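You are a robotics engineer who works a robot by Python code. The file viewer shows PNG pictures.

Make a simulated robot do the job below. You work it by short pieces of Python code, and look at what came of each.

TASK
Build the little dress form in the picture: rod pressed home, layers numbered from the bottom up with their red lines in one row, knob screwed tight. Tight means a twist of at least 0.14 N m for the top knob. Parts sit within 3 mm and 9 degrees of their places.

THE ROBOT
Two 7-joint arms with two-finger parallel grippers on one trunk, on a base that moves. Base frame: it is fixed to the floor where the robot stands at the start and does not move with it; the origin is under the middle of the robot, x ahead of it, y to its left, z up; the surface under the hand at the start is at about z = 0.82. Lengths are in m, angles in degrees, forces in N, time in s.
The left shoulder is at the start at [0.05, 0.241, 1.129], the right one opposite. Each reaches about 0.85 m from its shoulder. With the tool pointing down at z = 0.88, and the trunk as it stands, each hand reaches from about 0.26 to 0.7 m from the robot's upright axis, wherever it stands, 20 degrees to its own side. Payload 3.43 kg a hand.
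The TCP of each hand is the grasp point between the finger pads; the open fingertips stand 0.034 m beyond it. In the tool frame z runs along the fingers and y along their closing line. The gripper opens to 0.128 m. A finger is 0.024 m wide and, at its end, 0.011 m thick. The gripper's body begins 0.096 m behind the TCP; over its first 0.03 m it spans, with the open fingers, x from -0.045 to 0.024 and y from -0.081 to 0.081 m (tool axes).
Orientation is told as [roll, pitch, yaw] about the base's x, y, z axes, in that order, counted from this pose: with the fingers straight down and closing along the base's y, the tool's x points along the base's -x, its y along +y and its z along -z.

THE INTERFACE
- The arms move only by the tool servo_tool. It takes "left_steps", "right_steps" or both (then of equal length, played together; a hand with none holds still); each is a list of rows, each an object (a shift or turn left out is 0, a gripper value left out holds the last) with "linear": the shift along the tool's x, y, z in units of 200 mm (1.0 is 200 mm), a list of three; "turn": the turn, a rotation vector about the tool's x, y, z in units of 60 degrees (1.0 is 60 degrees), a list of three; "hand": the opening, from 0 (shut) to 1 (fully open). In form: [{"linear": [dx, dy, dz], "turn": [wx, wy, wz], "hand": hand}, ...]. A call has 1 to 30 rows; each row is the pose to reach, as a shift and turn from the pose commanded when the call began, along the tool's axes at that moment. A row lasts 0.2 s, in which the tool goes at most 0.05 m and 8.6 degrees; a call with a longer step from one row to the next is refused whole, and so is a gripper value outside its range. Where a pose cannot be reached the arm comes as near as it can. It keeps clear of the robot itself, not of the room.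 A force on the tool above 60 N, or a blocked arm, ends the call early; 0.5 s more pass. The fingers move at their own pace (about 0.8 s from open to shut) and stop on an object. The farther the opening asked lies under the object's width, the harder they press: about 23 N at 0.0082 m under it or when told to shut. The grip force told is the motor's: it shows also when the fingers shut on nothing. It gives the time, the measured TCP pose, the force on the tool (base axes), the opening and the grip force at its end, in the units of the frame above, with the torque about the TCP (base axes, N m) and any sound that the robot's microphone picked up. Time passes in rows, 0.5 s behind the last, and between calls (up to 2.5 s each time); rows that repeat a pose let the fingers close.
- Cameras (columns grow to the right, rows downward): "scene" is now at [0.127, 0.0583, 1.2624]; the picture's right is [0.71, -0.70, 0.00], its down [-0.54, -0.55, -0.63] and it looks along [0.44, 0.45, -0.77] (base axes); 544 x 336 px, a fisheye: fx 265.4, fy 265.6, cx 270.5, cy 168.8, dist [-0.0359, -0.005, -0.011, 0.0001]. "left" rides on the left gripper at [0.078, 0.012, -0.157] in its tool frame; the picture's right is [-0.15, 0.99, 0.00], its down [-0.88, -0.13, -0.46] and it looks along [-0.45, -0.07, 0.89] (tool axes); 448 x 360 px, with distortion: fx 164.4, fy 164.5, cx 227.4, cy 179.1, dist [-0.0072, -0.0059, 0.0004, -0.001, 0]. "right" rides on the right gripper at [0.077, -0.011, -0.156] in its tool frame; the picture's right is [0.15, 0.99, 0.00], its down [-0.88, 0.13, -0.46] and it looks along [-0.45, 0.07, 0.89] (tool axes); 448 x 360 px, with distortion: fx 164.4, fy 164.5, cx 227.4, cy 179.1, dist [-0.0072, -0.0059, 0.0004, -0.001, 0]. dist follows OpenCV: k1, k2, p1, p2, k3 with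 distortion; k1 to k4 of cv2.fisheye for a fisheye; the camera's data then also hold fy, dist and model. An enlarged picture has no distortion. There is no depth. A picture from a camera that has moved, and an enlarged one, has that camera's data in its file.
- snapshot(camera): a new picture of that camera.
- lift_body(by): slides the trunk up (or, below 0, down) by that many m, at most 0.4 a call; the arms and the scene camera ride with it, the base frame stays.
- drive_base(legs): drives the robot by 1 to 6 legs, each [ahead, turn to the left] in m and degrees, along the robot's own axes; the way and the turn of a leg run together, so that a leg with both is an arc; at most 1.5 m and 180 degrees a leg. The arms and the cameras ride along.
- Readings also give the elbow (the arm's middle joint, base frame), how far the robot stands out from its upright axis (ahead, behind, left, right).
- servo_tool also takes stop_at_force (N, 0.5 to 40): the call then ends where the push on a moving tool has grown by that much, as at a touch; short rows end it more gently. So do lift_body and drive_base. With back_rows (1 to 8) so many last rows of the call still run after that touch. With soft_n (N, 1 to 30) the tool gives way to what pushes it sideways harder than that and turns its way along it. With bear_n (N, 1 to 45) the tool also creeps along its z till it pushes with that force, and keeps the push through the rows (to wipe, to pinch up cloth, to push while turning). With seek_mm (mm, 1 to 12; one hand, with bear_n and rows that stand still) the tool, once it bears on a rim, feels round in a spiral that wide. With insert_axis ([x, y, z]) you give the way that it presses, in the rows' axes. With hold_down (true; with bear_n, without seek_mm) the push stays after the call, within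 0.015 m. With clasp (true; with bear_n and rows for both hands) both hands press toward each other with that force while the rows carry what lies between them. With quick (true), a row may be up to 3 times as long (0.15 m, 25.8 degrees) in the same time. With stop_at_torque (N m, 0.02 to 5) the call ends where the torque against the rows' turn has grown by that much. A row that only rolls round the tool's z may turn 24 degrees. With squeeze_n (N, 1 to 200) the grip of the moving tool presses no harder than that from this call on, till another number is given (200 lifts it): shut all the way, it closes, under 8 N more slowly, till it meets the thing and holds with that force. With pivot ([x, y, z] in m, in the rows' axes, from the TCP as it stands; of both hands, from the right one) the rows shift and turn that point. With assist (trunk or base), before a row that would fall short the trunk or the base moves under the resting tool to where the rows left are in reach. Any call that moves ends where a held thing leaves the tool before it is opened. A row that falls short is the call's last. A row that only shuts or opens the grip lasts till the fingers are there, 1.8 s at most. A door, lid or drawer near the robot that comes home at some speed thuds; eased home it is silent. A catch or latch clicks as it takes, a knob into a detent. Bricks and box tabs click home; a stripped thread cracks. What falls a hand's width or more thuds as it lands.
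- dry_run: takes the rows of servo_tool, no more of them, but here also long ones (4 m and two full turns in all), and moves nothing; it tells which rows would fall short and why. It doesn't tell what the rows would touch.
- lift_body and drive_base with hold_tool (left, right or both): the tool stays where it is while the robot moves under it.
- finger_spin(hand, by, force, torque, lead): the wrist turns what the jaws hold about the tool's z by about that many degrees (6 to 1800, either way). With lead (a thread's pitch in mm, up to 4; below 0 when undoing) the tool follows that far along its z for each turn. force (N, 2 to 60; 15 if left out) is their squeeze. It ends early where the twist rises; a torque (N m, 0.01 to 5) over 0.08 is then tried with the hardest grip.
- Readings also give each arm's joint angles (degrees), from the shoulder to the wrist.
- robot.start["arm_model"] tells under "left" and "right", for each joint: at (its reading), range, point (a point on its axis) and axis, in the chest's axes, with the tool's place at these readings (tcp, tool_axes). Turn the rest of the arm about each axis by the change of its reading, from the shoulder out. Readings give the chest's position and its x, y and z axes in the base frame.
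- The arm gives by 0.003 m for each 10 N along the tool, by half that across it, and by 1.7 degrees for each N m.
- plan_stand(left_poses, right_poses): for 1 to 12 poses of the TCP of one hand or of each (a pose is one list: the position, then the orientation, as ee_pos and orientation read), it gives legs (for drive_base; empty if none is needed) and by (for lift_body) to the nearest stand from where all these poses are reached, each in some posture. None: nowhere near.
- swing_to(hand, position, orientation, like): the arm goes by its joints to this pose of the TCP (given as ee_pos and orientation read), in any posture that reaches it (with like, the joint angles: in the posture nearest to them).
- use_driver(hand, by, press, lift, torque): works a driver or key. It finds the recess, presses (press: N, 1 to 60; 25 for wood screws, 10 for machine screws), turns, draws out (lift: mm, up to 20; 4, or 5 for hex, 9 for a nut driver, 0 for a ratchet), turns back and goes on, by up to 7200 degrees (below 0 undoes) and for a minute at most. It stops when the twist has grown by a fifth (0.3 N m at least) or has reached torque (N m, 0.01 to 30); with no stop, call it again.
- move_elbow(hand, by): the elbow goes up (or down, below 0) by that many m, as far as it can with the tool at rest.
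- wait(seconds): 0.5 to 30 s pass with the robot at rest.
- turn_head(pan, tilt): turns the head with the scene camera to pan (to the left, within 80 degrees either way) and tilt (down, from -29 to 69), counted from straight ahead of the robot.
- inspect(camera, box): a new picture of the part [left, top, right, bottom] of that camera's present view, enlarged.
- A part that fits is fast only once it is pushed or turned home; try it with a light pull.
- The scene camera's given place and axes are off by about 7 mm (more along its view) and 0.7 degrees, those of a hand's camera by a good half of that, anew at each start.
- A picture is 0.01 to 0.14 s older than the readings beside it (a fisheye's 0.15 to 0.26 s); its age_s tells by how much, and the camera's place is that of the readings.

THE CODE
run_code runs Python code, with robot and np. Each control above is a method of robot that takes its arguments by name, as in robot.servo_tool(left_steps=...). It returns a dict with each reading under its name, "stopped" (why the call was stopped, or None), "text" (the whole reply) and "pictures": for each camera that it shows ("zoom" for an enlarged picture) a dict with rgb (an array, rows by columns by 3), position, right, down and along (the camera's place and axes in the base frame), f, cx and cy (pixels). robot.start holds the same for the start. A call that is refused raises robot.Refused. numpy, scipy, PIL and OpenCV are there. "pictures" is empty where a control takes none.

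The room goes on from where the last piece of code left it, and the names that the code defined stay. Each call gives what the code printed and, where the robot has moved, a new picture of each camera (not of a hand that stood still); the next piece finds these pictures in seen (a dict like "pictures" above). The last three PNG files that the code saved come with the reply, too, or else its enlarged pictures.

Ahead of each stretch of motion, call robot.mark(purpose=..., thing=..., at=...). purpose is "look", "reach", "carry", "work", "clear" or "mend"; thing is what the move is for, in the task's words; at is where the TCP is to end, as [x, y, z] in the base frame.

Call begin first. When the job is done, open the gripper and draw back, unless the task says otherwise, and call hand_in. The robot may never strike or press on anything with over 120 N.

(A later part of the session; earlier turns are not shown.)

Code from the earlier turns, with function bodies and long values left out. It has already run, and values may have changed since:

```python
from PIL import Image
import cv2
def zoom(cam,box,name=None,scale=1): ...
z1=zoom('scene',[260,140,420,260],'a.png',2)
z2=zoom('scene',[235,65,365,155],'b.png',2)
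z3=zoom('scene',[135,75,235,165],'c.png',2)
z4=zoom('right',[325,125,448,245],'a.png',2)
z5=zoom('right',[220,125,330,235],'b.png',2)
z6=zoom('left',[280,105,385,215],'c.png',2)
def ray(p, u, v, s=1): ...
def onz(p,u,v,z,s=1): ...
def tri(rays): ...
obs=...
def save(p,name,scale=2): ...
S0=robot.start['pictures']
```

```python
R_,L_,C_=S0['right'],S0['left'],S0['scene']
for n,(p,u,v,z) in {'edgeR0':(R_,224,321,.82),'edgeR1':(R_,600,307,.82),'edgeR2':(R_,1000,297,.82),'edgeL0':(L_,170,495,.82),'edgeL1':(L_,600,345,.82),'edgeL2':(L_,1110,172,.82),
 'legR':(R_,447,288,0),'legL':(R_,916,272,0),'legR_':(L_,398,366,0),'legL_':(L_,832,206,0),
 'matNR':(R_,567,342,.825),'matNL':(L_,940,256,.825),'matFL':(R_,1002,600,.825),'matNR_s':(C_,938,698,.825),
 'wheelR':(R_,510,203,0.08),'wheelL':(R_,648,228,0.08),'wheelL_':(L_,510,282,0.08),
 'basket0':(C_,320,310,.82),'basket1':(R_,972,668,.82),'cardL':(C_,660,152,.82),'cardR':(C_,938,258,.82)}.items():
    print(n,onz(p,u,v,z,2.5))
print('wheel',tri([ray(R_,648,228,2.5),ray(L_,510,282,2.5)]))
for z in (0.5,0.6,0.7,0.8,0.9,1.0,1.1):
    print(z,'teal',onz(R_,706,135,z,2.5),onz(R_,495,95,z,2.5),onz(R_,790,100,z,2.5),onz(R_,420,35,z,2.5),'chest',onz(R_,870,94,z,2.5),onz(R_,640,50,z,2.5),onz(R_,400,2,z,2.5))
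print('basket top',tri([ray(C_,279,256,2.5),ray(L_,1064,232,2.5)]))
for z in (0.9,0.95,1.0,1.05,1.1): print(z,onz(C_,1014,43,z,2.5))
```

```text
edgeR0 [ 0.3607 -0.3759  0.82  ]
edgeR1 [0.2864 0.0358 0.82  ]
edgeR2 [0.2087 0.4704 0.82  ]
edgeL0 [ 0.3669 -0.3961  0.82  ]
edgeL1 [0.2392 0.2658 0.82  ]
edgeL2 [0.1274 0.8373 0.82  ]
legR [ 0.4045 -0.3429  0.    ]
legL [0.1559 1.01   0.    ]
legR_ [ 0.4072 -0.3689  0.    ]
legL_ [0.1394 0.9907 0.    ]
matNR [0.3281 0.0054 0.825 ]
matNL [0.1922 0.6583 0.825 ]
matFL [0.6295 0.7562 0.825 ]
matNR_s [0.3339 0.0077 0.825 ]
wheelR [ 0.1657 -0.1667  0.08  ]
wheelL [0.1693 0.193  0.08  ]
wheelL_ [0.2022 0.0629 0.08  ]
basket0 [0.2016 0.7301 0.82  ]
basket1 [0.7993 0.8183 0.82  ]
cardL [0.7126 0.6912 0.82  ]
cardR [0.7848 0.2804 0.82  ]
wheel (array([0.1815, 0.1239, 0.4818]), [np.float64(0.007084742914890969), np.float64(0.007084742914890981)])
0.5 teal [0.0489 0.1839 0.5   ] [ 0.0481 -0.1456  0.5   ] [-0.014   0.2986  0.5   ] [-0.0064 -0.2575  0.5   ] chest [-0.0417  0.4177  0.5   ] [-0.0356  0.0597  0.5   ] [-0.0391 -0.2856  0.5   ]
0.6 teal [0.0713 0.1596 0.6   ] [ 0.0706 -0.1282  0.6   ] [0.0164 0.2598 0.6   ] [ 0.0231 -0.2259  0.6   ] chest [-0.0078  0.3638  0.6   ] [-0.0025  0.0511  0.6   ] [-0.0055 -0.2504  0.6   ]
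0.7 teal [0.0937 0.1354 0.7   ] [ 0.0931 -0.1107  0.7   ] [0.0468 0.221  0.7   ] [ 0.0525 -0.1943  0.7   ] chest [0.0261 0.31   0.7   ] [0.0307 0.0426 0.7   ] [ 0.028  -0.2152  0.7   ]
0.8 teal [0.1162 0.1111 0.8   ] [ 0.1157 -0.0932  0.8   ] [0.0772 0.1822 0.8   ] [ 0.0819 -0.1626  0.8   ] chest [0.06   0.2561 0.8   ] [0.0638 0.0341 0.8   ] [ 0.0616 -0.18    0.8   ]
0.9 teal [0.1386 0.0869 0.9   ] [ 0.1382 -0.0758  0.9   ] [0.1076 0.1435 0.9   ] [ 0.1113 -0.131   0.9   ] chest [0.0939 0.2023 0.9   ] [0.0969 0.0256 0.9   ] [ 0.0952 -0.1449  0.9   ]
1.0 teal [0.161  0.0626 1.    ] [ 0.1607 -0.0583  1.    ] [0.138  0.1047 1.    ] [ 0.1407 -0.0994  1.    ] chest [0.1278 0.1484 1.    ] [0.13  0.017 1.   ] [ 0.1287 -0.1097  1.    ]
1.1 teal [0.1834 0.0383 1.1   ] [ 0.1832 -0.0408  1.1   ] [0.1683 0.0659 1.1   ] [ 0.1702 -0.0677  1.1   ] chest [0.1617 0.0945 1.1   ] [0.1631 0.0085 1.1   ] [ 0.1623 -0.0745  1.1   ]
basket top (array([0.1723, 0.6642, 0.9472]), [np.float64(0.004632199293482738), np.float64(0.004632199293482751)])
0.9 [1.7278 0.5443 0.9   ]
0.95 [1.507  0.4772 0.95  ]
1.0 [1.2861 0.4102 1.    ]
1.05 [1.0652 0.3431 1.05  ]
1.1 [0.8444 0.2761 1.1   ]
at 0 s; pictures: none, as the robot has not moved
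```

```python
from scipy.spatial.transform import Rotation as Rot
from scipy.optimize import least_squares
def camR(p): return np.array([p['right'],p['down'],p['along']],float).T
def ortho(R):
    U,_,V=np.linalg.svd(R);return U@V
def corr(p,e):
    q=dict(p);R=ortho(camR(p));q['position']=np.array(p['position'])+R@e[:3]
    R2=R@Rot.from_rotvec(e[3:]).as_matrix();q['right'],q['down'],q['along']=R2.T
    return q
def proj(p,X,s=1):
    c=ortho(camR(p)).T@(np.array(X,float)-p['position'])
    return (np.array([p['f']*c[0]/c[2]+p['cx'],p['f']*c[1]/c[2]+p['cy']])+0.5)*s-0.5
camof={id(z1):0,id(z2):0,id(z3):0,id(z4):1,id(z5):1,id(z6):2}
names=[k for k in obs if len({camof[id(o[0])] for o in obs[k]})>1]
X0={k:tri([ray(p,u,v,2) for p,u,v in obs[k]])[0] for k in names}
def res(x):
    E=x[:18].reshape(3,6);zt=x[18];P=x[19:].reshape(-1,3);r=[]
    for k,X in zip(names,P):
        for p,u,v in obs[k]:
            r+=list((proj(corr(p,E[camof[id(p)]]),X,2)-[u,v])/2.0)
        if k.isdigit(): r.append((X[2]-zt)/0.0003)
    for i,sc in enumerate((1,.55,.55)):
        r+=list(E[i,:3]/(0.005*sc))+list(E[i,3:]/(np.radians(.5)*sc))
    r.append((zt-0.834)/0.01)
    return np.array(r)
x0=np.r_[np.zeros(18),0.834,np.concatenate([X0[k] for k in names])]
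sol=least_squares(res,x0,x_scale=0.01)
E0=sol.x[:18].reshape(3,6);zt=sol.x[18]
print(E0[:,:3]*1000,np.degrees(E0[:,3:]),zt,np.sqrt(np.mean(sol.fun**2)))
for k,X in zip(names,sol.x[19:].reshape(-1,3)):print(k,X)
red={'1':(z1,331,142,358,162),'2':(z1,652,197,657,228),'8':(z1,862,70,864,48),'11':(z1,460,368,524,373),'4':(z1,719,455,699,419),'14':(z1,136,621,122,641),'6':(z1,722,712,726,678),
'3':(z2,202,304,235,291),'10':(z2,546,425,527,462),'15':(z2,518,554,533,559),'7':(z2,935,533,940,511),'12':(z3,474,531,520,553),'9':(z3,777,779,715,752),'5':(z4,539,436,519,456),'13':(z4,519,549,539,547)}
L0={}
for n in range(1,16):
    k=str(n);p,u,v=obs[k][0];c=onz(corr(p,E0[camof[id(p)]]),u,v,zt,2)
    p,a,b,cc,d=red[k];q=corr(p,E0[camof[id(p)]]);A=onz(q,a,b,zt,2);B=onz(q,cc,d,zt,2)
    yaw=np.degrees(np.arctan2(*(B-c)[1::-1]));L0[n]=(c,yaw)
    print(n,c,round(yaw,1),round(np.degrees(np.arctan2(*(B-A)[1::-1])),1),'front',round(np.linalg.norm(B-c)*1000,1))
```

```text
[[-0.4528  2.484   2.5143]
 [-1.5118 -1.5157 -3.0099]
 [ 2.2308  1.45    2.297 ]] [[-0.1574  0.5743  0.4526]
 [ 0.0316  0.398  -0.384 ]
 [-0.108   0.0476  0.2002]] 0.8400471305974389 0.6224908400460369
2 [0.5808 0.1886 0.84  ]
4 [0.4795 0.096  0.8401]
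14 [0.3097 0.2008 0.8401]
6 [0.3937 0.0532 0.8401]
neck [0.3617 0.1225 0.8553]
3 [0.5925 0.5773 0.84  ]
base [0.4971 0.4776 0.8674]
12 [0.3147 0.623  0.8401]
5 [0.4223 0.6305 0.84  ]
9 [0.32   0.4644 0.84  ]
13 [0.511  0.6625 0.84  ]
knob [0.2423 0.6241 0.8633]
rodtip [0.2515 0.5238 0.8349]
1 [0.5114 0.2994 0.84  ] -94.2 -95.3 front 24.7
2 [0.5806 0.1883 0.84  ] -141.1 -142.5 front 24.5
3 [0.5923 0.5776 0.84  ] -8.4 -8.5 front 24.9
4 [0.4796 0.0961 0.84  ] 55.3 55.5 front 24.0
5 [0.4219 0.6305 0.84  ] -9.8 -9.9 front 24.7
6 [0.3938 0.0528 0.84  ] 21.5 23.8 front 20.8
7 [0.6703 0.2967 0.84  ] 19.4 25.9 front 22.0
8 [0.6922 0.1577 0.84  ] 19.8 23.3 front 24.2
9 [0.3196 0.4645 0.84  ] 103.7 105.7 front 28.7
10 [0.642  0.4353 0.84  ] -156.1 -155.9 front 32.5
11 [0.4486 0.1939 0.84  ] -52.3 -50.7 front 31.1
12 [0.3142 0.6236 0.84  ] -76.6 -77.3 front 26.8
13 [0.511  0.6623 0.84  ] 103.1 106.4 front 20.4
14 [0.3095 0.2004 0.84  ] -170.1 -168.5 front 16.4
15 [0.5692 0.3989 0.84  ] -77.3 -74.0 front 14.0
at 0 s; pictures: none, as the robot has not moved
```

```python
AM=robot.start['arm_model']
R0=np.diag([-1.,1,-1])
def Rof(o): return Rot.from_euler('xyz',o,degrees=True).as_matrix()@R0
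def oof(R): return Rot.from_matrix(R@R0).as_euler('xyz',degrees=True)
def Rt(yaw,tilt=0,roll=0): return Rof([roll,-tilt,yaw])
def rod_(a,t):
    K=np.array([[0,-a[2],a[1]],[a[2],0,-a[0]],[-a[1],a[0],0]]);return np.eye(3)+np.sin(t)*K+(1-np.cos(t))*K@K
ARM={}
for h in AM:
    m=AM[h];ax=np.array(m['axis']);ax/=np.linalg.norm(ax,axis=1)[:,None]
    ARM[h]=dict(at=np.array(m['at']),ax=ax,pt=np.array(m['point']),rng=np.array(m['range']),tcp=np.array(m['tcp']),R=ortho(np.array(m['tool_axes']).T))
def fk(h,q):
    m=ARM[h];R=np.eye(3);t=np.zeros(3);P=[];A=[]
    for i in range(7):
        P.append(R@m['pt'][i]+t);A.append(R@m['ax'][i])
        Ri=rod_(m['ax'][i],np.radians(q[i]-m['at'][i]));t=t+R@(m['pt'][i]-Ri@m['pt'][i]);R=R@Ri
    return R@m['tcp']+t,R@m['R'],np.array(P),np.array(A)
def ik(h,p,R,q0,it=60,center=0.0):
    m=ARM[h];q=np.array(q0,float);lo,hi=m['rng'].T
    for k in range(it):
        x,Rc,P,A=fk(h,q)
        e=np.r_[p-x,0.25*Rot.from_matrix(R@Rc.T).as_rotvec()]
        n=np.linalg.norm(e)
        if n<2e-4 and (center==0 or k>15):break
        J=np.vstack([np.cross(A,x-P).T,0.25*A.T])
        free=np.ones(7,bool)
        for _ in range(3):
            Jf=J*free;Jp=Jf.T@np.linalg.inv(Jf@Jf.T+1e-4*np.eye(6));dq=Jp@e
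            if center and k<it-10:
                s=(q-(lo+hi)/2)/((hi-lo)/2);dq+=(np.eye(7)*free-Jp@Jf)@(-center*s**5)
            bad=((q<=lo+1e-6)&(dq<0))|((q>=hi-1e-6)&(dq>0))
            if not (bad&free).any():break
            free&=~bad
        dq=np.degrees(dq);dq*=min(1,20/max(1e-9,np.abs(dq).max()));q=np.clip(q+dq,lo,hi)
    return q,n
def margin(h,q):
    lo,hi=ARM[h]['rng'].T;return np.minimum(q-lo,hi-q)
print(fk('left',ARM['left']['at'])[:2])
def Rz(a): return rod_(np.array([0,0,1.]),np.radians(a))
# gripper body seen by own camera
def tool_pt(p,u,v,s,h,xplane=None,zplane=None):
    o,d=ray(p,u,v,s);R=Rof(robot.start[h+'_orientation']);o=R.T@(o-robot.start[h+'_ee_pos']);d=R.T@d
    return o+d*((xplane-o[0])/d[0] if xplane is not None else (zplane-o[2])/d[2])
for u,v in [(185,572),(922,660),(215,598),(925,675),(75,760),(1035,830),(130,895),(345,880),(810,890),(470,770),(730,785),(600,700)]:
    print(u,v,tool_pt(R_,u,v,2.5,'right',0.024))
print('tips',tool_pt(R_,444,373,2.5,'right',zplane=.034),tool_pt(R_,444,415,2.5,'right',zplane=.034),tool_pt(R_,698,412,2.5,'right',zplane=.034),tool_pt(R_,688,450,2.5,'right',zplane=.034))
q=corr(z2,E0[0])
cs=np.array([onz(q,u,v,0.867,2) for u,v in [(150,467),(174,454),(201,466),(177,480)]])
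print(cs,[ (np.round(np.linalg.norm(cs[i]-cs[i-1])*1000,1),np.round(np.degrees(np.arctan2(*(cs[i]-cs[i-1])[1::-1])),1)) for i in range(4)])
q=corr(z4,E0[1])
print('post base',onz(q,278,358,0.827,2),'top',[onz(q,358,408,z,2) for z in (0.88,0.89,0.9)],'rod end',onz(q,357,557,0.832,2),onz(q,572,99,0.832,2))
print(robot.dry_run(left_steps=[{'linear':[-0.5,0,0.5]}])['text'])
```

```text
(array([0.195 , 0.2343, 0.0462]), array([[-1.    , -0.0001,  0.0001],
       [-0.0001,  1.    , -0.0004],
       [-0.0001, -0.0004, -1.    ]]))
185 572 [ 0.024  -0.0643 -0.108 ]
922 660 [ 0.024   0.0582 -0.1107]
215 598 [ 0.024  -0.0567 -0.1122]
925 675 [ 0.024   0.0564 -0.1136]
75 760 [ 0.024  -0.0554 -0.1343]
1035 830 [ 0.024   0.0548 -0.1349]
130 895 [ 0.024  -0.0416 -0.1438]
345 880 [ 0.024  -0.0241 -0.1413]
810 890 [ 0.024   0.0216 -0.1403]
470 770 [ 0.024  -0.0147 -0.1315]
730 785 [ 0.024   0.0162 -0.1312]
600 700 [ 0.024   0.0009 -0.1221]
tips [ 0.0141 -0.0618  0.034 ] [-0.0076 -0.0616  0.034 ] [0.0124 0.0634 0.034 ] [-0.009   0.0643  0.034 ]
[[0.4915 0.484  0.867 ]
 [0.502  0.4837 0.867 ]
 [0.5037 0.4727 0.867 ]
 [0.4929 0.4726 0.867 ]] [(np.float64(11.5), np.float64(97.1)), (np.float64(10.5), np.float64(-1.6)), (np.float64(11.2), np.float64(-81.1)), (np.float64(10.8), np.float64(-179.8))]
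post base [0.4119 0.4653 0.827 ] top [array([0.4117, 0.4679, 0.88  ]), array([0.4071, 0.4563, 0.89  ]), array([0.4026, 0.4447, 0.9   ])] rod end [0.5363 0.5853 0.832 ] [0.252  0.5274 0.832 ]
every row is in reach
at 0 s; pictures: scene
```

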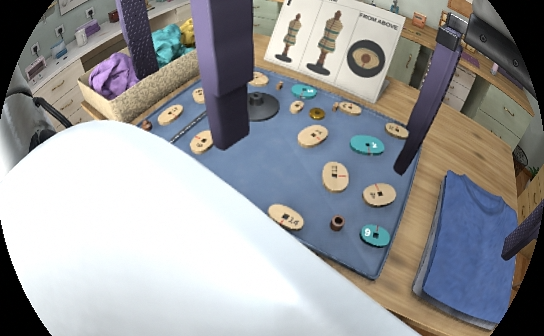

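```python
TH=11.0
def uv(p): return Rz(-TH)@np.array(p,float)
def xy(u,v,z=0): return Rz(TH)@np.array([u,v,z],float)
rng=np.random.default_rng(0)
def solve_all(h,p,R,chest,hd,n=12):
    pc=Rz(-hd)@(np.array(p)-chest);Rc=Rz(-hd)@R;out=[]
    lo,hi=ARM[h]['rng'].T
    for i in range(n):
        q0=np.array([40,30,0,80,0,0,0.])+rng.uniform(-1,1,7)*[50,40,60,30,100,80,150];q0=np.clip(q0,lo,hi)
        q,e=ik(h,pc,Rc,q0,it=50,center=0.3)
        if e<1e-3: out.append((margin(h,q).min(),q,Rz(hd)@fk(h,q)[2][3]+chest))
    out.sort(key=lambda t:-t[0]);return out
def show(h,name,p,R,chest,hd=TH,k=2):
    o=solve_all(h,p,R,chest,hd)
    s=f'{h[0]} {name:14s}';seen_=[]
    for m,q,el in o:
        if any(np.abs(q-a).max()<60 for a in seen_):continue
        seen_.append(q);s+=f' | m{m:3.0f} q{np.round(q).astype(int)} el{np.round(uv(el),2)}'
        if len(seen_)>=k:break
    print(s)
chest=xy(0.10,0.33,1.20)
def tcp_for(c,R,loc): return np.array(c)-R@np.array(loc)
B=np.array([0.497,0.478])
for h,n,yaw,t in [('right',1,-4.5,30),('right',2,-51.5,30),('left',3,-8.4,30),('right',4,55,30),('right',4,145,30),('left',5,-10,30),('right',6,112,30),('right',7,111,30),('right',8,111,0),('left',9,14,0),('right',10,-66,0),('right',10,114,15),('right',11,38,0),('left',12,13,0),('left',13,14,0),('right',14,-80,0),('right',14,100,0),('right',15,13,0)]:
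    R=Rt(yaw,t);show(h,f'pick{n} {yaw}',tcp_for(L0[n][0]-[0,0,.006],R,[0,0,.031]),R,chest)
for h,yaw,t in [('right',93,30),('right',3,30),('right',93,0),('right',-87,0),('left',3,30),('left',-87,30),('left',-87,0),('left',93,0)]:
    R=Rt(yaw,t)
    for z in (1.16,0.935 if t else 1.02): show(h,f'pl {yaw} {t} {z}',tcp_for([*B,z],R,[0,0,.031]),R,chest)
```

```text
r pick1 -4.5     | m 25 q[  76   33 -102  119 -139   88  -71] el[ 0.41 -0.06  1.13] | m 13 q[   5   -9  -24  119  -25 -102   28] el[0.2  0.15 0.9 ]
r pick2 -51.5    | m  8 q[  21  -13   -7   98  -40 -107   56] el[0.28 0.16 0.93] | m  6 q[  21  -17   -4   98  136  104 -127] el[0.28 0.18 0.93]
l pick3 -8.4     | m 49 q[ 64  36 -79  95  49 -63  43] el[0.39 0.74 1.09] | m 25 q[ 27   2 -15  95  10 -90  -2] el[0.31 0.57 0.93]
r pick4 55       | m 22 q[-29  70  13 122  76 -57 -22] el[ 0.12 -0.2   1.1 ] | m 22 q[ -16   43   18  122 -115   84  148] el[ 0.11 -0.13  0.98]
r pick4 145      | m 23 q[ 63  61 -76  82 -74  92  63] el[ 0.3  -0.17  1.13] | m 21 q[  58   61  -69   82  103  -94 -116] el[ 0.3  -0.17  1.12]
l pick5 -10      | m 14 q[ -1  10  -1 130  18 -99  -9] el[0.17 0.62 0.89] | m 14 q[ 47  65 -72 130  40 -63  49] el[0.26 0.84 1.1 ]
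r pick6 112      | m 36 q[-29  77  13 108 104 -77 -92] el[ 0.14 -0.21  1.13] | m 36 q[ 21  92 -48 108 117 -63 -98] el[ 0.16 -0.22  1.2 ]
r pick7 111      | m 21 q[ 68  13 -38  23  70 -91 -99] el[0.44 0.03 1.1 ] | m 21 q[ 76  17 -84  23 -67  82  81] el[0.44 0.02 1.13]
r pick8 111      | m 30 q[ 75  30 -77  49  76 -85 -82] el[ 0.42 -0.05  1.13] | m 11 q[  57   -1   18   49  -16 -104 -113] el[0.42 0.09 1.05]
l pick9 14       | m 20 q[  88   24 -109  124 -103   75  -76] el[0.44 0.68 1.18] | m 20 q[ 68  27 -89 124  68 -93  99] el[0.41 0.7  1.09]
r pick10 -66     | m  7 q[ 80 -16 -89  10 -95  81 -77] el[0.44 0.19 1.15] | m  7 q[ 79 -16 -74  10  69 -82 103] el[0.44 0.19 1.15]
r pick10 114     | m 19 q[ 79  -4 -90  21 -80  78  99] el[0.45 0.13 1.14] | m 18 q[ 76  -5 -69  21  79 -82 -81] el[0.45 0.13 1.13]
r pick11 38      | m 25 q[  76   56  -93  119 -104   81 -142] el[ 0.34 -0.16  1.15] | m 18 q[ 49  52 -61 119  66 -97  33] el[ 0.31 -0.14  1.07]
l pick12 13      | m 14 q[  66   59  -85  130 -109   86 -107] el[0.31 0.83 1.13] | m 14 q[ 67  59 -86 130  71 -85  73] el[0.31 0.83 1.13]
l pick13 14      | m 28 q[ 72  37 -80  81  76 -87  46] el[0.4  0.74 1.12] | m  0 q[  41  -19   21   81  -31 -115  -15] el[0.36 0.47 0.99]
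r pick14 -80    
r pick14 100    
r pick15 13      | m 34 q[  82   11  -95   67  -95   80 -126] el[0.45 0.05 1.15] | m 33 q[  88   10 -106   67   94  -74   54] el[0.46 0.05 1.18]
r pl 93 30 1.16  | m 26 q[ 98  19 -65  85 102 -89 -12] el[0.45 0.   1.25] | m 10 q[114  23 -89  85 -59  74 162] el[ 0.42 -0.01  1.32]
r pl 93 30 0.935 | m 48 q[ 81  26 -84  96  89 -63 -15] el[ 0.43 -0.03  1.16] | m 13 q[  55   16  -49   96 -114   90  159] el[0.4  0.02 1.04]
r pl 3 30 1.16   | m 25 q[127   2 -95  88 -83  90 -88] el[0.4  0.1  1.39] | m 22 q[124   3 -91  88  94 -93  93] el[0.41 0.1  1.37]
r pl 3 30 0.935  | m 24 q[  98    1 -103   99 -113   85  -71] el[0.46 0.1  1.24] | m 17 q[ 83   3 -90  99  54 -98 102] el[0.46 0.09 1.16]
r pl 93 0 1.16   | m 15 q[ 133   -8 -120   53  -36   92  149] el[0.38 0.15 1.4 ] | m 11 q[ 119   -4  -92   53  116 -104  -22] el[0.42 0.13 1.35]
r pl 93 0 1.02   | m 21 q[102   1 -91  70 101 -94 -13] el[0.45 0.1  1.26]
r pl -87 0 1.16  | m 16 q[ 124   -5 -103   53  -53   99  -25] el[0.41 0.14 1.37] | m 10 q[ 117   -4  -89   53  113 -105  159] el[0.42 0.13 1.34]
r pl -87 0 1.02  | m 24 q[105   1 -95  70 -74  91 -14] el[0.45 0.1  1.28] | m  5 q[ 99   1 -87  70  98 -96 167] el[0.46 0.1  1.25]
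l pl 3 30 1.16   | m 24 q[117  25 -84 107  90 -91  75] el[0.41 0.69 1.33]
l pl 3 30 0.935  | m 26 q[  90   27  -97  118 -123   82  -92] el[0.44 0.69 1.2 ] | m 21 q[ 74  26 -80 118  49 -94  79] el[0.43 0.69 1.12]
l pl -87 30 1.16 | m 36 q[ 121   31 -102   81  -42   79  130] el[0.39 0.72 1.34] | m 18 q[ 96  29 -63  81 112 -97 -37] el[0.43 0.7  1.24]
l pl -87 30 0.935 | m 50 q[ 91  37 -97  92 113 -62 -50] el[0.41 0.74 1.2 ] | m 38 q[  99   35 -109   92  -59   56  127] el[0.41 0.73 1.23]
l pl -87 0 1.16  | m 24 q[ 133    9 -116   70  -45   91  133] el[0.38 0.6  1.41] | m 14 q[ 122   12  -97   70  119 -101  -39] el[0.41 0.62 1.36]
l pl -87 0 1.02  | m 26 q[107  17 -98  84 106 -89 -32] el[0.44 0.64 1.29] | m 25 q[ 111   16 -103   84  -69   86  147] el[0.44 0.64 1.3 ]
l pl 93 0 1.16   | m 17 q[ 125   11 -102   70  -56   98  -41] el[0.4  0.61 1.37] | m 13 q[ 120   12  -94   70  117 -102  142] el[0.42 0.62 1.35]
l pl 93 0 1.02   | m 24 q[105  17 -95  84 -76  91 -31] el[0.44 0.64 1.28] | m 18 q[ 99  17 -86  84  98 -97 150] el[0.45 0.64 1.25]
at 0 s; pictures: none, as the robot has not moved
```

```python
def integ(legs,st):
    x,y,h=st
    for d,a in legs:
        n=100
        for i in range(n):
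            h+=a/n/2;x+=d/n*np.cos(np.radians(h));y+=d/n*np.sin(np.radians(h));h+=a/n/2
        print(np.round(uv([x,y,0]),3),round(h,1))
    return x,y,h
legs=[[0,95.2],[0.255,0],[0.117,-84]]
e=integ(legs,robot.start['robot x, y, heading'])
KEYS=['time','stopped','robot x, y, heading','chest position','trunk travel left (down, up)']
ST={}
def upd(r):
    for k,v in r.items():
        if k not in('pictures','text'): ST[k]=v
    return r
upd(robot.start)
robot.mark(purpose='reach',thing='rod',at=[0.39,0.55,1.0])
r=upd(robot.drive_base(legs=legs))
print(r['text']);print(uv([*r['robot x, y, heading'][:2],0]))
```

```text
[ 0.    -0.001  0.   ] 95.0
[0.027 0.252 0.   ] 95.0
[0.106 0.324 0.   ] 11.0
time: 9.5
left_ee_pos: [0.2054, 0.6014, 1.1748]
left_orientation: [0.0, 0.0, 9.5]
left_ft_force: [0.6, -0.4, 0.5]
left_moment: [0.02, 0.0, 0.01]
left_width: 0.1277
left_gripper_force: 0.0
left_joint angles: [13.4, 131.4, 41.9, 125.0, -23.2, 99.9, -126.5]
left_elbow: [-0.0084, 0.7981, 1.3403]
right_ee_pos: [0.3527, 0.3917, 1.1332]
right_orientation: [0.1, -0.1, 9.5]
right_ft_force: [-0.2, 0.7, 0.5]
right_moment: [-0.02, -0.01, 0.0]
right_width: 0.128
right_gripper_force: 0.0
right_joint angles: [108.3, 7.3, -62.2, 98.7, -65.2, 115.2, -78.4]
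right_elbow: [0.4329, 0.1354, 1.2382]
trunk travel left (down, up): [-0.3, 0.101]
robot x, y, heading: [0.0511, 0.3403, 9.3]
stands out: [0.404, 0.28, 0.536, 0.321]
chest position: [0.0521, 0.3398, 1.1286]
chest axes: [[0.9863, 0.1649, 0.0003], [-0.1649, 0.9863, -0.0001], [-0.0003, 0.0, 1.0]]
head pan, tilt: [45.6, 50.7]
[0.1151 0.3243 0.    ]
at 9 s; pictures: scene, right, left
```

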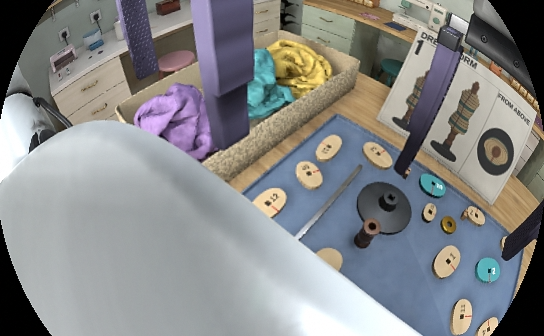

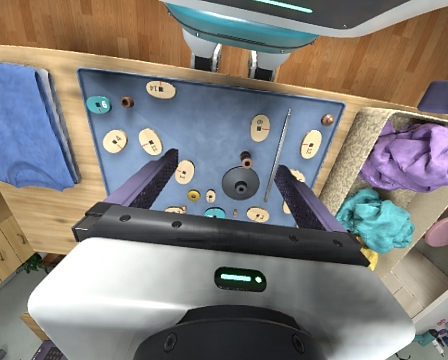

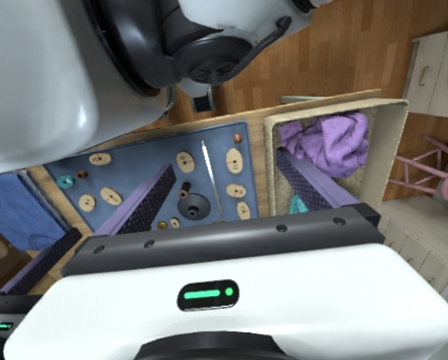

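```python
from scipy.ndimage import map_coordinates, gaussian_filter
from scipy.optimize import minimize
CE={'scene':E0[0].copy(),'right':E0[1].copy(),'left':E0[2].copy()}
def projfull(p,X):
    c=ortho(camR(p)).T@(np.array(X,float)-p['position'])
    K=np.array([[p['f'],0,p['cx']],[0,p['fy'],p['cy']],[0,0,1]])
    if p['model']=='fisheye': return cv2.fisheye.projectPoints(c.reshape(1,1,3),np.zeros(3),np.zeros(3),K,np.array(p['dist'],float))[0].ravel()
    return cv2.projectPoints(c.reshape(1,3),np.zeros(3),np.zeros(3),K,np.array(p['dist'],float))[0].ravel()
NOW={}
def snap(cam):
    NOW[cam]=robot.snapshot(camera=cam)['pictures'][cam];return NOW[cam]
def zat(cam,X,half=0.05,mag=None):
    p=corr(NOW[cam],CE[cam]);H,W=p['rgb'].shape[:2]
    u,v=projfull(p,X);d=np.linalg.norm(np.array(X)-p['position'])
    if not(0<u<W and 0<v<H): return None
    hp=max(p['f']*half/d,26) if mag is None else H/2/mag
    box=[int(max(0,u-hp)),int(max(0,v-hp)),int(min(W,u+hp)),int(min(H,v+hp))]
    z=robot.inspect(camera=cam,box=box)['pictures']['zoom'];z['cam']=cam
    return z
def cz(z): return corr(z,CE[z['cam']])
def projN(p,X):
    c=(np.array(X,float)-p['position'])@ortho(camR(p))
    return np.stack([p['f']*c[...,0]/c[...,2]+p['cx'],p['f']*c[...,1]/c[...,2]+p['cy']],-1)
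def topview(z,c,half=0.04,res=0.0002,Rp=np.eye(3)):
    # picture: up = +x of plane, left = +y of plane
    n=int(half/res);g=-(np.arange(2*n+1)-n)*res
    X=np.array(c)+g[:,None,None]*Rp[:,0]+g[None,:,None]*Rp[:,1]
    m=projN(cz(z),X).astype(np.float32)
    return cv2.remap(z['rgb'],m[...,0],m[...,1],cv2.INTER_CUBIC)
HS=0.0112
def sqpts(cx,cy,a,s,off,n=9):
    t=np.linspace(-.38,.38,n)*s;P=[]
    for k in range(4):
        b=a+k*np.pi/2;nx,ny=np.cos(b),np.sin(b)
        P.append(np.stack([cx+nx*(s/2+off)-ny*t,cy+ny*(s/2+off)+nx*t],-1))
    return np.array(P)
def fit_hole(z,c,yaw,search=0.008,dyaw=9,Rp=np.eye(3),half=0.03,s0=None):
    res=0.0001;im=topview(z,c,half,res,Rp);n=im.shape[0]//2;s0=s0 or HS
    g=np.log(im.astype(float).sum(2)+30)
    def samp(G,P): return map_coordinates(G,[n-P[...,0]/res,n-P[...,1]/res],order=1,mode='nearest')
    G=gaussian_filter(g,3);best=[]
    ds=np.arange(-search,search+1e-9,0.0005);DX,DY=np.meshgrid(ds,ds,indexing='ij');D=np.stack([DX,DY],-1)[:,:,None,None,:]
    for a in np.radians(yaw+np.arange(-dyaw,dyaw+.1,3)):
        d=samp(G,D+sqpts(0,0,a,s0,.0007))-samp(G,D+sqpts(0,0,a,s0,-.0007))
        sc=np.tanh(d/0.15).mean(-1);sc=sc.mean(-1)+0.5*sc.min(-1)
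        i=np.unravel_index(sc.argmax(),sc.shape);best.append((sc[i],DX[i],DY[i],a))
    sc,x,y,a=max(best)
    G=gaussian_filter(im.astype(float).sum(2)/765,1.5)
    # refine: edge points by steepest rise, then robust fit
    par=np.array([x,y,a,s0]);offs=np.arange(-.0012,.00121,.00005)
    for it in range(2):
        Ps=np.array([sqpts(*par,o,13) for o in offs]);V=samp(G,Ps);dV=gaussian_filter(np.gradient(V,axis=0),(1.5,0,0))
        j=dV.argmax(0);w=np.clip(dV.max(0)/0.004,0,1);EP=np.take_along_axis(Ps,j[None,...,None],0)[0]
        def f(q):
            r=[]
            for k in range(4):
                b=q[2]+k*np.pi/2;r.append(w[k]*(((EP[k]-q[:2])@[np.cos(b),np.sin(b)])-q[3]/2))
            return np.r_[np.concatenate(r)/0.00015,(q[3]-s0)/0.0005]
        so=least_squares(f,par,loss='soft_l1',x_scale=[1e-3,1e-3,.1,1e-3]);par=so.x
    X=np.array(c)+Rp[:,0]*par[0]+Rp[:,1]*par[1]
    vis=im.copy();a=par[2]
    C=np.array([[par[0]+par[3]/2**.5*np.cos(a+np.pi/4+k*np.pi/2),par[1]+par[3]/2**.5*np.sin(a+np.pi/4+k*np.pi/2)] for k in range(4)])
    cv2.polylines(vis,[np.round(np.stack([n-C[:,1]/res,n-C[:,0]/res],-1)).astype(np.int32)],True,(0,255,0),2)
    return dict(X=X,yaw=np.degrees(par[2]),s=par[3],score=sc,rms=np.sqrt(np.mean(so.fun**2))*.15,vis=vis,px=projN(cz(z),X),z=z,corners=np.array(c)+C@Rp[:,:2].T)
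def montage(ims,name='m.png',w=200,cols=6,labels=None):
    if not ims: return
    T=[]
    for i,im in enumerate(ims):
        t=cv2.resize(im,(w,int(w*im.shape[0]/im.shape[1])),interpolation=cv2.INTER_AREA if im.shape[1]>w else cv2.INTER_CUBIC)
        if labels: cv2.putText(t,str(labels[i]),(3,15),0,0.5,(255,0,255),2)
        T.append(t)
    h=max(t.shape[0] for t in T);cols=min(cols,len(T));rows=-(-len(T)//cols);M=np.zeros((rows*h,cols*w,3),np.uint8)
    for i,t in enumerate(T): M[i//cols*h:i//cols*h+t.shape[0],i%cols*w:(i%cols+1)*w]=t
    Image.fromarray(M).save(name)
F={str(n):L0[n][0].copy() for n in L0};FY={str(n):L0[n][1] for n in L0}
F['base']=np.array([0.4971,0.4776,0.8674]);FY['base']=3.
OBS=[];VIEW=[0]
def survey(cam,keys,search=0.008,name='m.png',thr=0.9,add=True):
    snap(cam);VIEW[0]+=1;out={};ims=[];lab=[]
    for k in keys:
        z=zat(cam,F[k],0.05)
        if z is None: continue
        h=fit_hole(z,F[k],FY[k],search);ok=h['score']>thr and h['rms']<0.35
        print(cam,k,'d',np.round((h['X']-F[k])[:2]*1000,1),'yaw',round(h['yaw'],1),'s',round(h['s']*1000,2),'sc',round(h['score'],2),'rms',round(h['rms'],2),'' if ok else 'BAD')
        ims.append(h['vis']);lab.append(cam[0]+k+('' if ok else ' x'));out[k]=h
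        if ok and add: addobs(z,k,h['px'])
    montage(ims,name,w=150,cols=7,labels=lab);return out
def addobs(z,k,px,sig=1.0):
    OBS.append(dict(cam=z['cam'],view=VIEW[0],k=k,pos=np.array(z['position']),R=ortho(camR(z)),xy=np.array([(px[0]-z['cx'])/z['f'],(px[1]-z['cy'])/z['f']]),sig=sig))
allk=[str(n) for n in range(1,16)]+['base']
o=survey('right',allk,name='a.png');o=survey('scene',allk,name='b.png');o=survey('left',allk,name='c.png')
```

```text
right 1 d [4.9 8.1] yaw -95.9 s 10.44 sc 1.5 rms 0.08 
right 2 d [8.5 8.2] yaw -156.5 s 9.98 sc 0.19 rms 0.23 BAD
right 3 d [6.  7.3] yaw -7.1 s 10.45 sc 1.5 rms 0.06 
right 4 d [8.5 7.7] yaw 59.9 s 10.45 sc 0.57 rms 0.29 BAD
right 5 d [ 4.1 -2.8] yaw -24.8 s 10.8 sc 0.51 rms 0.2 BAD
right 6 d [6.4 7. ] yaw 22.6 s 10.56 sc 0.66 rms 0.24 BAD
right 7 d [6.4 9. ] yaw 19.1 s 10.69 sc 0.48 rms 0.18 BAD
right 8 d [1.4 4.1] yaw -12.2 s 10.47 sc 0.94 rms 0.48 BAD
right 9 d [6.1 6.9] yaw 105.1 s 10.62 sc 1.5 rms 0.07 
right 10 d [5.9 8.1] yaw -158.0 s 10.36 sc 1.43 rms 0.09 
right 11 d [5.1 8.8] yaw -52.2 s 10.5 sc 1.1 rms 0.07 
right 12 d [6.5 4.9] yaw -78.8 s 10.46 sc 1.49 rms 0.08 
right 13 d [ 6.2 -3.3] yaw 91.8 s 11.04 sc 0.52 rms 0.45 BAD
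right 14 d [5.4 9.1] yaw -168.9 s 10.43 sc 0.8 rms 0.07 BAD
right 15 d [5.  8.1] yaw -77.1 s 10.35 sc 1.5 rms 0.08 
right base d [5.5 6.8] yaw 11.1 s 11.34 sc 1.5 rms 0.29 
scene 1 d [0.7 7.6] yaw -95.3 s 10.43 sc 1.5 rms 0.09 
scene 2 d [1.6 9.4] yaw -139.8 s 10.48 sc 0.61 rms 0.25 BAD
scene 3 d [0.8 8.1] yaw -6.6 s 10.42 sc 1.5 rms 0.05 
scene 4 d [1.5 8.1] yaw 57.0 s 10.57 sc 1.5 rms 0.06 
scene 5 d [0.9 7.3] yaw -14.1 s 10.44 sc 1.47 rms 0.09 
scene 7 d [1.5 9.1] yaw 19.9 s 10.49 sc 0.87 rms 0.06 BAD
scene 8 d [4.7 5.3] yaw 33.3 s 10.49 sc 0.25 rms 0.16 BAD
scene 9 d [8.7 8.5] yaw 101.0 s 11.05 sc 0.11 rms 0.08 BAD
scene 10 d [0.9 8.3] yaw -157.0 s 10.46 sc 1.5 rms 0.05 
scene 11 d [1.1 7.5] yaw -52.1 s 10.51 sc 1.5 rms 0.07 
scene 12 d [0.9 5.5] yaw -78.7 s 10.47 sc 1.46 rms 0.1 
scene 13 d [-0.3  7.2] yaw 107.5 s 10.54 sc 1.49 rms 0.07 
scene 15 d [0.5 8. ] yaw -76.9 s 10.37 sc 1.5 rms 0.05 
scene base d [0.8 7.8] yaw 11.1 s 10.24 sc 1.5 rms 0.05 
left 1 d [6.4 0.1] yaw -101.1 s 11.94 sc 0.65 rms 0.26 BAD
left 2 d [-3.1 -3.7] yaw -132.2 s 10.02 sc 0.26 rms 0.08 BAD
left 3 d [6.6 0.1] yaw 0.2 s 11.21 sc 0.03 rms 0.07 BAD
left 4 d [7.6 1. ] yaw 56.3 s 10.62 sc 1.5 rms 0.09 
left 5 d [4.7 8. ] yaw -14.3 s 10.51 sc 1.5 rms 0.08 
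left 6 d [5.7 0.2] yaw 22.0 s 10.43 sc 1.5 rms 0.21 
left 7 d [2.6 8.1] yaw 21.4 s 9.6 sc 0.71 rms 0.61 BAD
left 8 d [ 5.9 -6. ] yaw 29.9 s 10.9 sc 0.06 rms 0.08 BAD
left 9 d [3.8 6. ] yaw 105.6 s 10.69 sc 1.5 rms 0.06 
left 10 d [ 4.5 -1.9] yaw -167.2 s 11.38 sc 0.05 rms 0.08 BAD
left 11 d [6.3 2.7] yaw -52.4 s 10.41 sc 1.5 rms 0.09 
left 12 d [3.6 6. ] yaw -78.6 s 10.42 sc 1.5 rms 0.1 
left 13 d [4.7 8.5] yaw 106.7 s 10.55 sc 1.49 rms 0.08 
left 14 d [3.9 3. ] yaw -169.5 s 10.39 sc 1.49 rms 0.23 
left 15 d [7.5 6.3] yaw -76.4 s 10.29 sc 1.5 rms 0.12 
left base d [5.9 7.8] yaw 10.3 s 10.3 sc 1.5 rms 0.39 BAD
at 9 s; pictures: a.png, b.png, c.png
```

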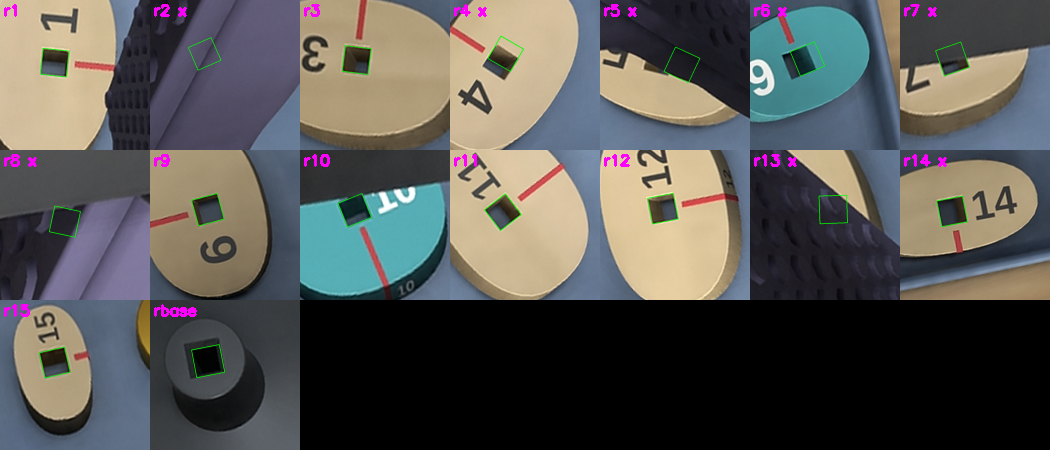

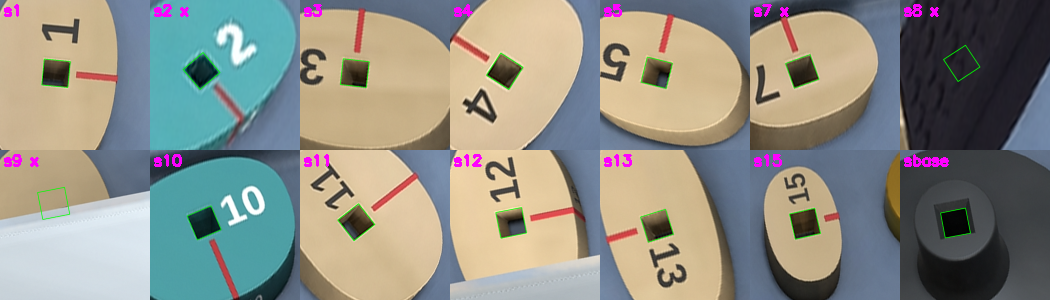

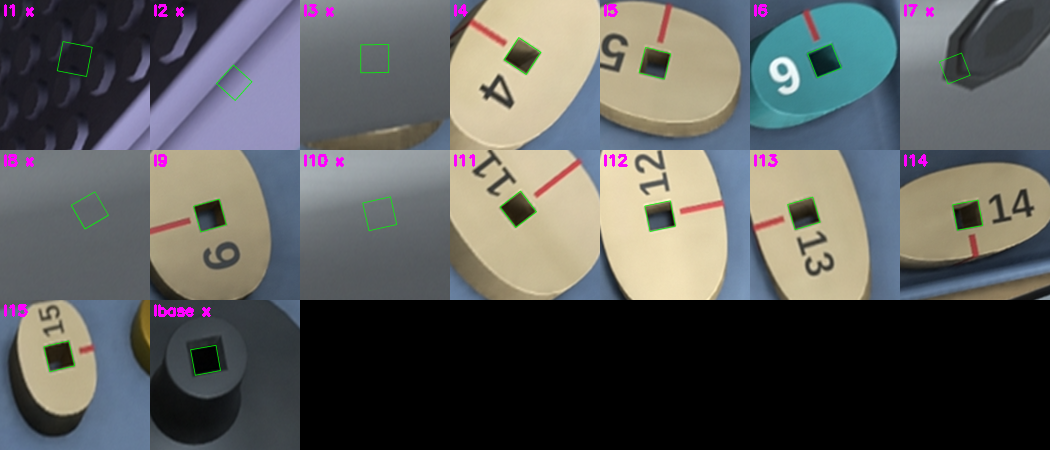

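```python
HS=0.0104
# add start observations (hand picked)
cn=['scene','right','left']
if not any(o['view']<0 for o in OBS):
    for k,o in obs.items():
        if k.isdigit():
            for p,u,v in o:
                p['cam']=cn[camof[id(p)]];addobs(p,k,((u+.5)/2-.5,(v+.5)/2-.5),2.0);OBS[-1]['view']=-1-camof[id(p)]
ZT=[0.84]
def bundle(verbose=True):
    keys=sorted({o['k'] for o in OBS});views=sorted({o['view'] for o in OBS})
    ki=np.array([keys.index(o['k']) for o in OBS]);vi=np.array([views.index(o['view']) for o in OBS]);ci=np.array([cn.index(o['cam']) for o in OBS])
    P=np.array([o['pos'] for o in OBS]);R=np.array([o['R'] for o in OBS]);XY=np.array([o['xy'] for o in OBS]);SG=np.array([o['sig'] for o in OBS])
    nk,nv=len(keys),len(views);flat=np.array([k.isdigit() for k in keys]);Fp=np.array([F[k] for k in keys])
    def un(x): return x[:18].reshape(3,6),x[18],x[19:19+3*nk].reshape(-1,3),x[19+3*nk:].reshape(-1,6)
    def rp(x):
        E,zt,X,V=un(x);e=E[ci]+V[vi]
        c=np.einsum('nji,nj->ni',R,X[ki]-P)-e[:,:3];c=Rot.from_rotvec(e[:,3:]).inv().apply(c)
        return (c[:,:2]/c[:,2:]-XY),c
    def f(x):
        E,zt,X,V=un(x);d,c=rp(x);sc=np.array([1,.6,.6])[:,None]
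        return np.r_[(d/(0.0005*SG[:,None]*(1+(XY**2).sum(1))[:,None])).ravel(),(E[:,:3]/(.005*sc)).ravel(),(E[:,3:]/(np.radians(.5)*sc)).ravel(),(X[flat,2]-zt)/.0002,(V[:,:3]/.0005).ravel(),(V[:,3:]/np.radians(.08)).ravel(),((X-Fp)/.05).ravel()]
    x0=np.r_[np.concatenate([CE[c] for c in cn]),ZT[0],Fp.ravel(),np.zeros(6*nv)]
    so=least_squares(f,x0,x_scale=1e-3,loss='soft_l1',f_scale=2.0,max_nfev=30)
    E,zt,X,V=un(so.x);cov=np.linalg.inv(so.jac.T@so.jac);sd=np.sqrt(np.diag(cov))
    for i,c in enumerate(cn):
        CE[c]=E[i].copy()
        if verbose: print(c,np.round(E[i,:3]*1e3,1),np.round(np.degrees(E[i,3:]),2),'sd',np.round(sd[6*i:6*i+3]*1e3,1),np.round(np.degrees(sd[6*i+3:6*i+6]),2))
    ZT[0]=zt
    for k,x in zip(keys,X):F[k]=x.copy()
    r=np.linalg.norm(so.fun[:2*len(OBS)].reshape(-1,2),axis=1)
    print('zt',round(zt,4),'+-',round(sd[18],4),'rms',np.sqrt(np.mean(r**2)).round(2),'worst',[(OBS[i]['cam'],OBS[i]['view'],OBS[i]['k'],round(r[i],1)) for i in np.argsort(-r)[:3]])
    bundle.V={v:V[i] for i,v in enumerate(views)};bundle.sd={k:sd[19+3*i:22+3*i] for i,k in enumerate(keys)}
OBS[:]=[o for o in OBS if not(o['k']=='base' and o['cam']=='right')]
F['base']=F['base'].copy()
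bundle()
for k in allk: print(k,F[k])
print({v:np.round(np.r_[e[:3]*1e3,np.degrees(e[3:])],2) for v,e in bundle.V.items()})
za=zat('scene',[0.48,0.5,0.85],0.09);zb=zat('right',[0.47,0.5,0.85],0.09);zc=zat('right',[0.28,0.57,0.84],0.08)
save(za,'a.png',2);save(zb,'b.png',2);save(zc,'c.png',2)
```

```text
scene [-2.2  2.8  2.9] [0.05 0.96 0.45] sd [2.3 2.3 2.7] [0.11 0.14 0.13]
right [-1.5 -1.5 -7.6] [-0.16  0.11 -0.33] sd [2.2 2.3 2.7] [0.17 0.11 0.13]
left [3.  1.8 3.1] [-0.07  0.3   0.51] sd [2.2 2.3 2.6] [0.15 0.11 0.12]
zt 0.8324 +- 0.0029 rms 0.4 worst [('right', -2, '14', np.float64(1.0)), ('right', -2, '4', np.float64(1.0)), ('scene', -1, '14', np.float64(0.7))]
1 [0.5214 0.3035 0.8324]
2 [0.5929 0.1905 0.8324]
3 [0.6061 0.5883 0.8324]
4 [0.4885 0.0962 0.8324]
5 [0.4312 0.642  0.8324]
6 [0.3999 0.0526 0.8324]
7 [0.6853 0.3009 0.8324]
8 [0.7074 0.1586 0.8324]
9 [0.3258 0.4722 0.8324]
10 [0.657  0.4429 0.8324]
11 [0.4568 0.196  0.8324]
12 [0.3209 0.6333 0.8324]
13 [0.5218 0.6745 0.8324]
14 [0.3142 0.2034 0.8325]
15 [0.5812 0.4056 0.8324]
base [0.499  0.4845 0.8702]
{-3: array([ 0.11,  0.  , -0.07, -0.  ,  0.03,  0.02]), -2: array([-0.22,  0.38,  0.22, -0.12, -0.06, -0.01]), -1: array([-0.25,  0.15, -0.04, -0.01, -0.03,  0.02]), 1: array([ 0.18, -0.43, -0.37,  0.1 ,  0.07, -0.01]), 2: array([ 0.23, -0.12,  0.07,  0.01,  0.05, -0.01]), 3: array([-0.03,  0.04,  0.15,  0.  , -0.01,  0.01])}
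at 9 s; pictures: a.png, b.png, c.png
```

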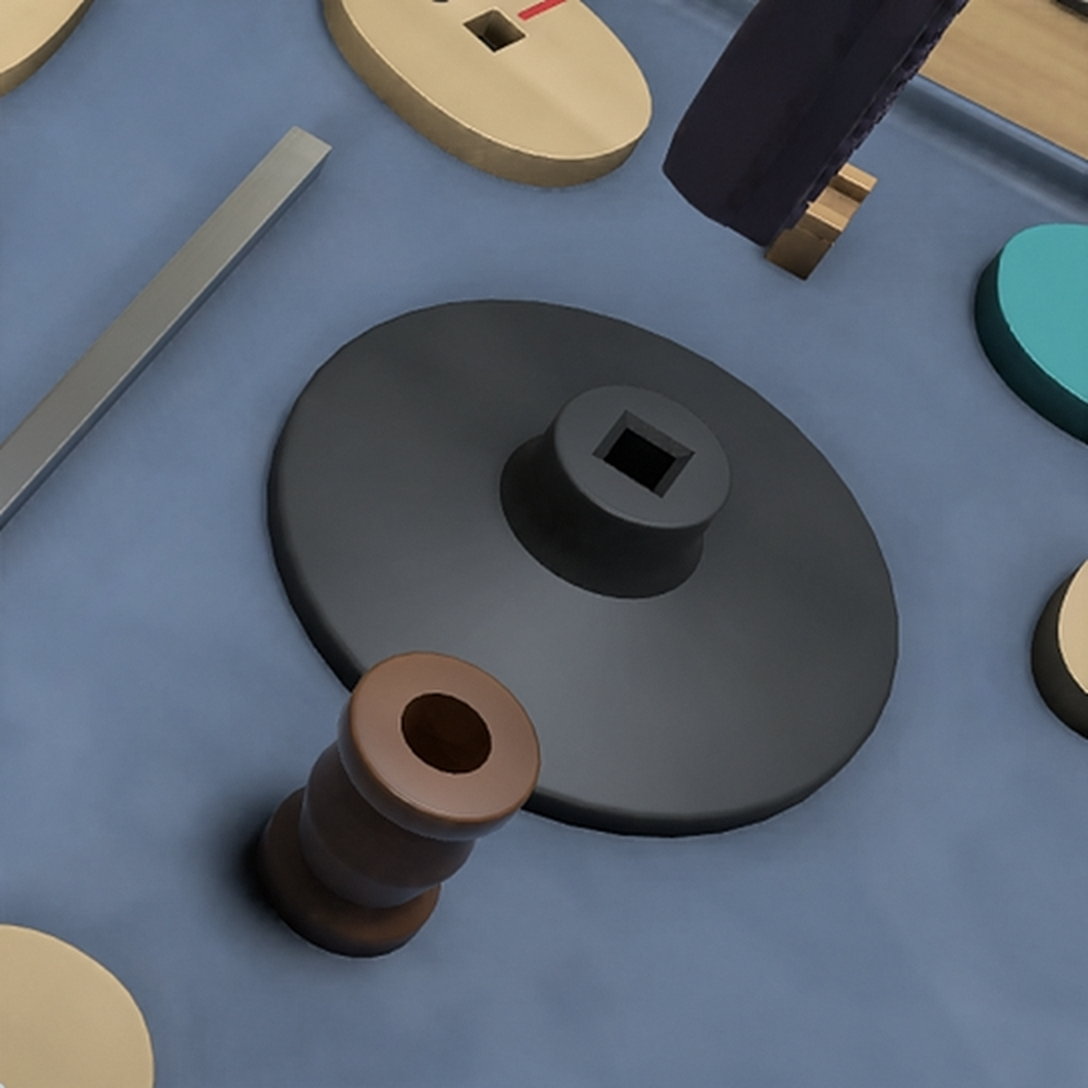

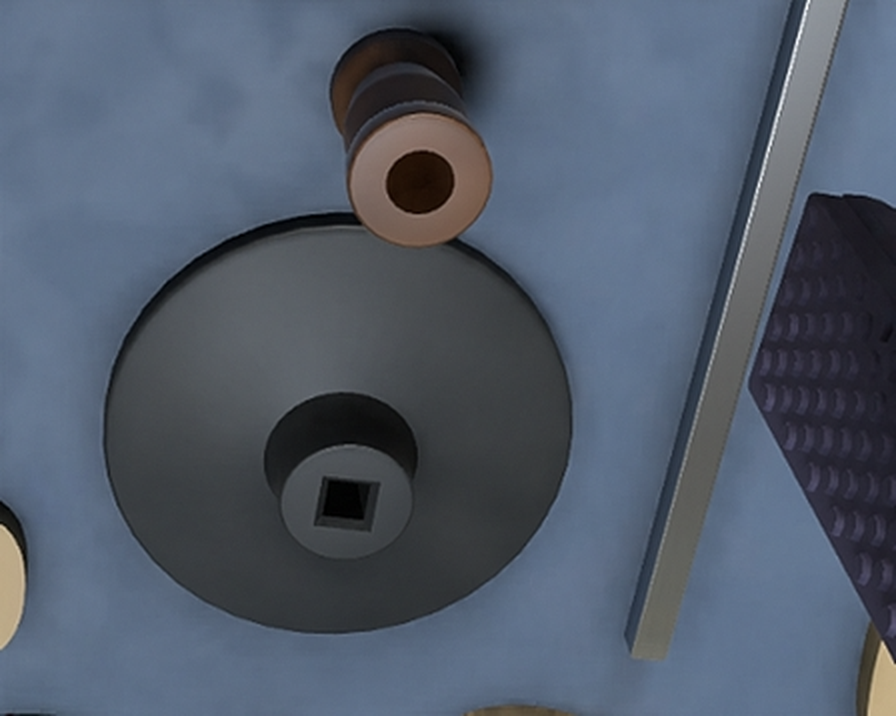

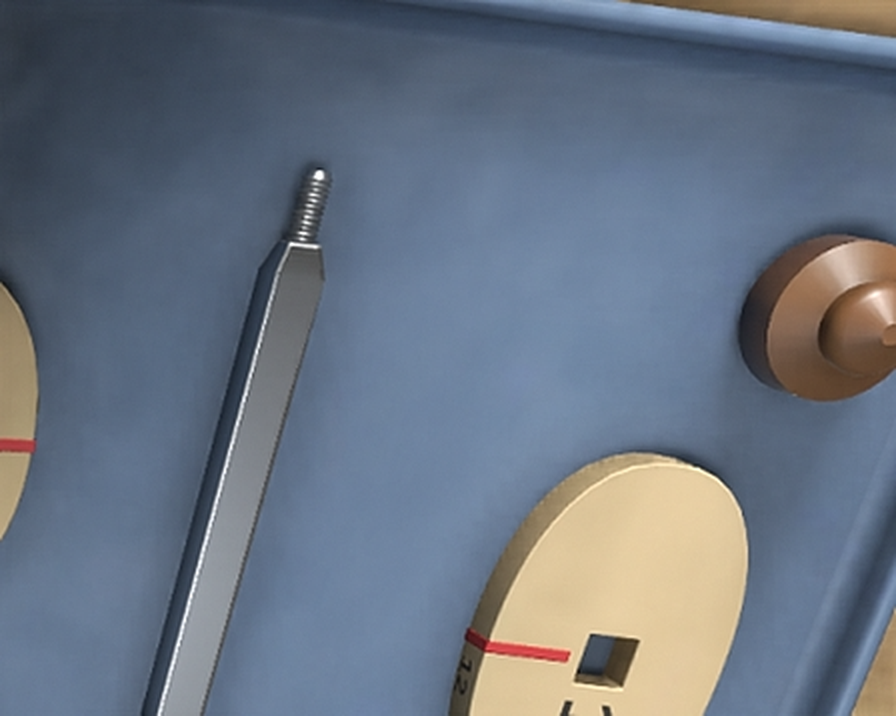

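```python
def rz(z,u,v,s=2): return ray(cz(z),u,v,s)
def oz(z,u,v,h,s=2): return onz(cz(z),u,v,h,s)
def man(z,k,u,v,view,sig=1.5,s=2):
    addobs(z,k,((u+.5)/s-.5,(v+.5)/s-.5),sig);OBS[-1]['view']=view
print('post',tri([rz(za,446,733),rz(zb,420,182)]))
ca=[(626,410),(694,453),(664,499),(592,455)];cb=[(373,532),(314,526),(322,476),(379,481)]
cs=np.array([tri([rz(za,*a),rz(zb,*b)])[0] for a,b in zip(ca,cb)]);print(cs,cs.mean(0))
print('rod end',tri([rz(za,295,127),rz(zb,664,660)]),tri([rz(za,332,148),rz(zb,633,658)]))
zm=ZT[0]-0.012
for n,(u,v,h) in dict(tip=(319,167,.005),sh1=(288,243,.008),sh2=(319,246,.008),c1=(280,274,.01),c2=(324,280,.01),s1=(297,215,.005),s2=(324,218,.005)).items(): print(n,oz(zc,u,v,zm+h))
print(oz(zb,633,658,zm+.01),oz(zb,664,660,zm+.01))
F['post']=tri([rz(za,446,733),rz(zb,420,182)])[0];man(za,'post',446,733,2);man(zb,'post',420,182,1)
F['sock']=cs.mean(0);man(za,'sock',*np.mean(ca,0),2);man(zb,'sock',*np.mean(cb,0),1)
print('post dia',np.linalg.norm(oz(zb,349,182,F['post'][2]-.003)-oz(zb,492,178,F['post'][2]-.003)),'hole',np.linalg.norm(oz(zb,386,182,F['post'][2])-oz(zb,454,182,F['post'][2])))
print('post foot',oz(zb,330,90,zm+.004),oz(zb,462,84,zm+.004))
print('base dia',oz(zb,105,425,zm+.005),oz(zb,572,420,zm+.005))
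print('layer thickness',tri([rz(zc,487,648)])[0] if 0 else '', oz(zc,487,648,ZT[0]),[oz(zc,467,635,ZT[0]-t) for t in (.010,.011,.012,.013)])
save(NOW['scene'],'a.png',2);save(NOW['left'],'b.png',2);save(NOW['right'],'c.png',2)
```

```text
post (array([0.419 , 0.4685, 0.8755]), [np.float64(0.00021038151462424805), np.float64(0.0002103815146241552)])
[[0.5185 0.4966 0.8558]
 [0.5228 0.4824 0.8536]
 [0.5077 0.479  0.8549]
 [0.5051 0.4937 0.854 ]] [0.5135 0.4879 0.8546]
rod end (array([0.5518, 0.6007, 0.8213]), [np.float64(0.00016256066151853634), np.float64(0.0001625606615183764)]) (array([0.5527, 0.5907, 0.8231]), [np.float64(0.000569085420932201), np.float64(0.0005690854209321339)])
tip [0.2553 0.5324 0.8254]
sh1 [0.2696 0.5321 0.8284]
sh2 [0.2682 0.5381 0.8284]
c1 [0.2751 0.5326 0.8304]
c2 [0.2735 0.5413 0.8304]
s1 [0.2644 0.5324 0.8254]
s2 [0.2632 0.5377 0.8254]
[0.5487 0.5878 0.8304] [0.5466 0.5963 0.8304]
post dia 0.03193743996895915 hole 0.015104565321806917
post foot [0.4211 0.4517 0.8244] [0.4096 0.4817 0.8244]
base dia [0.5267 0.4271 0.8254] [0.4867 0.5437 0.8254]
layer thickness  [0.3278 0.6078 0.8324] [array([0.3278, 0.6075, 0.8224]), array([0.3279, 0.608 , 0.8214]), array([0.328 , 0.6086, 0.8204]), array([0.3281, 0.6091, 0.8194])]
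at 9 s; pictures: a.png, b.png, c.png
```

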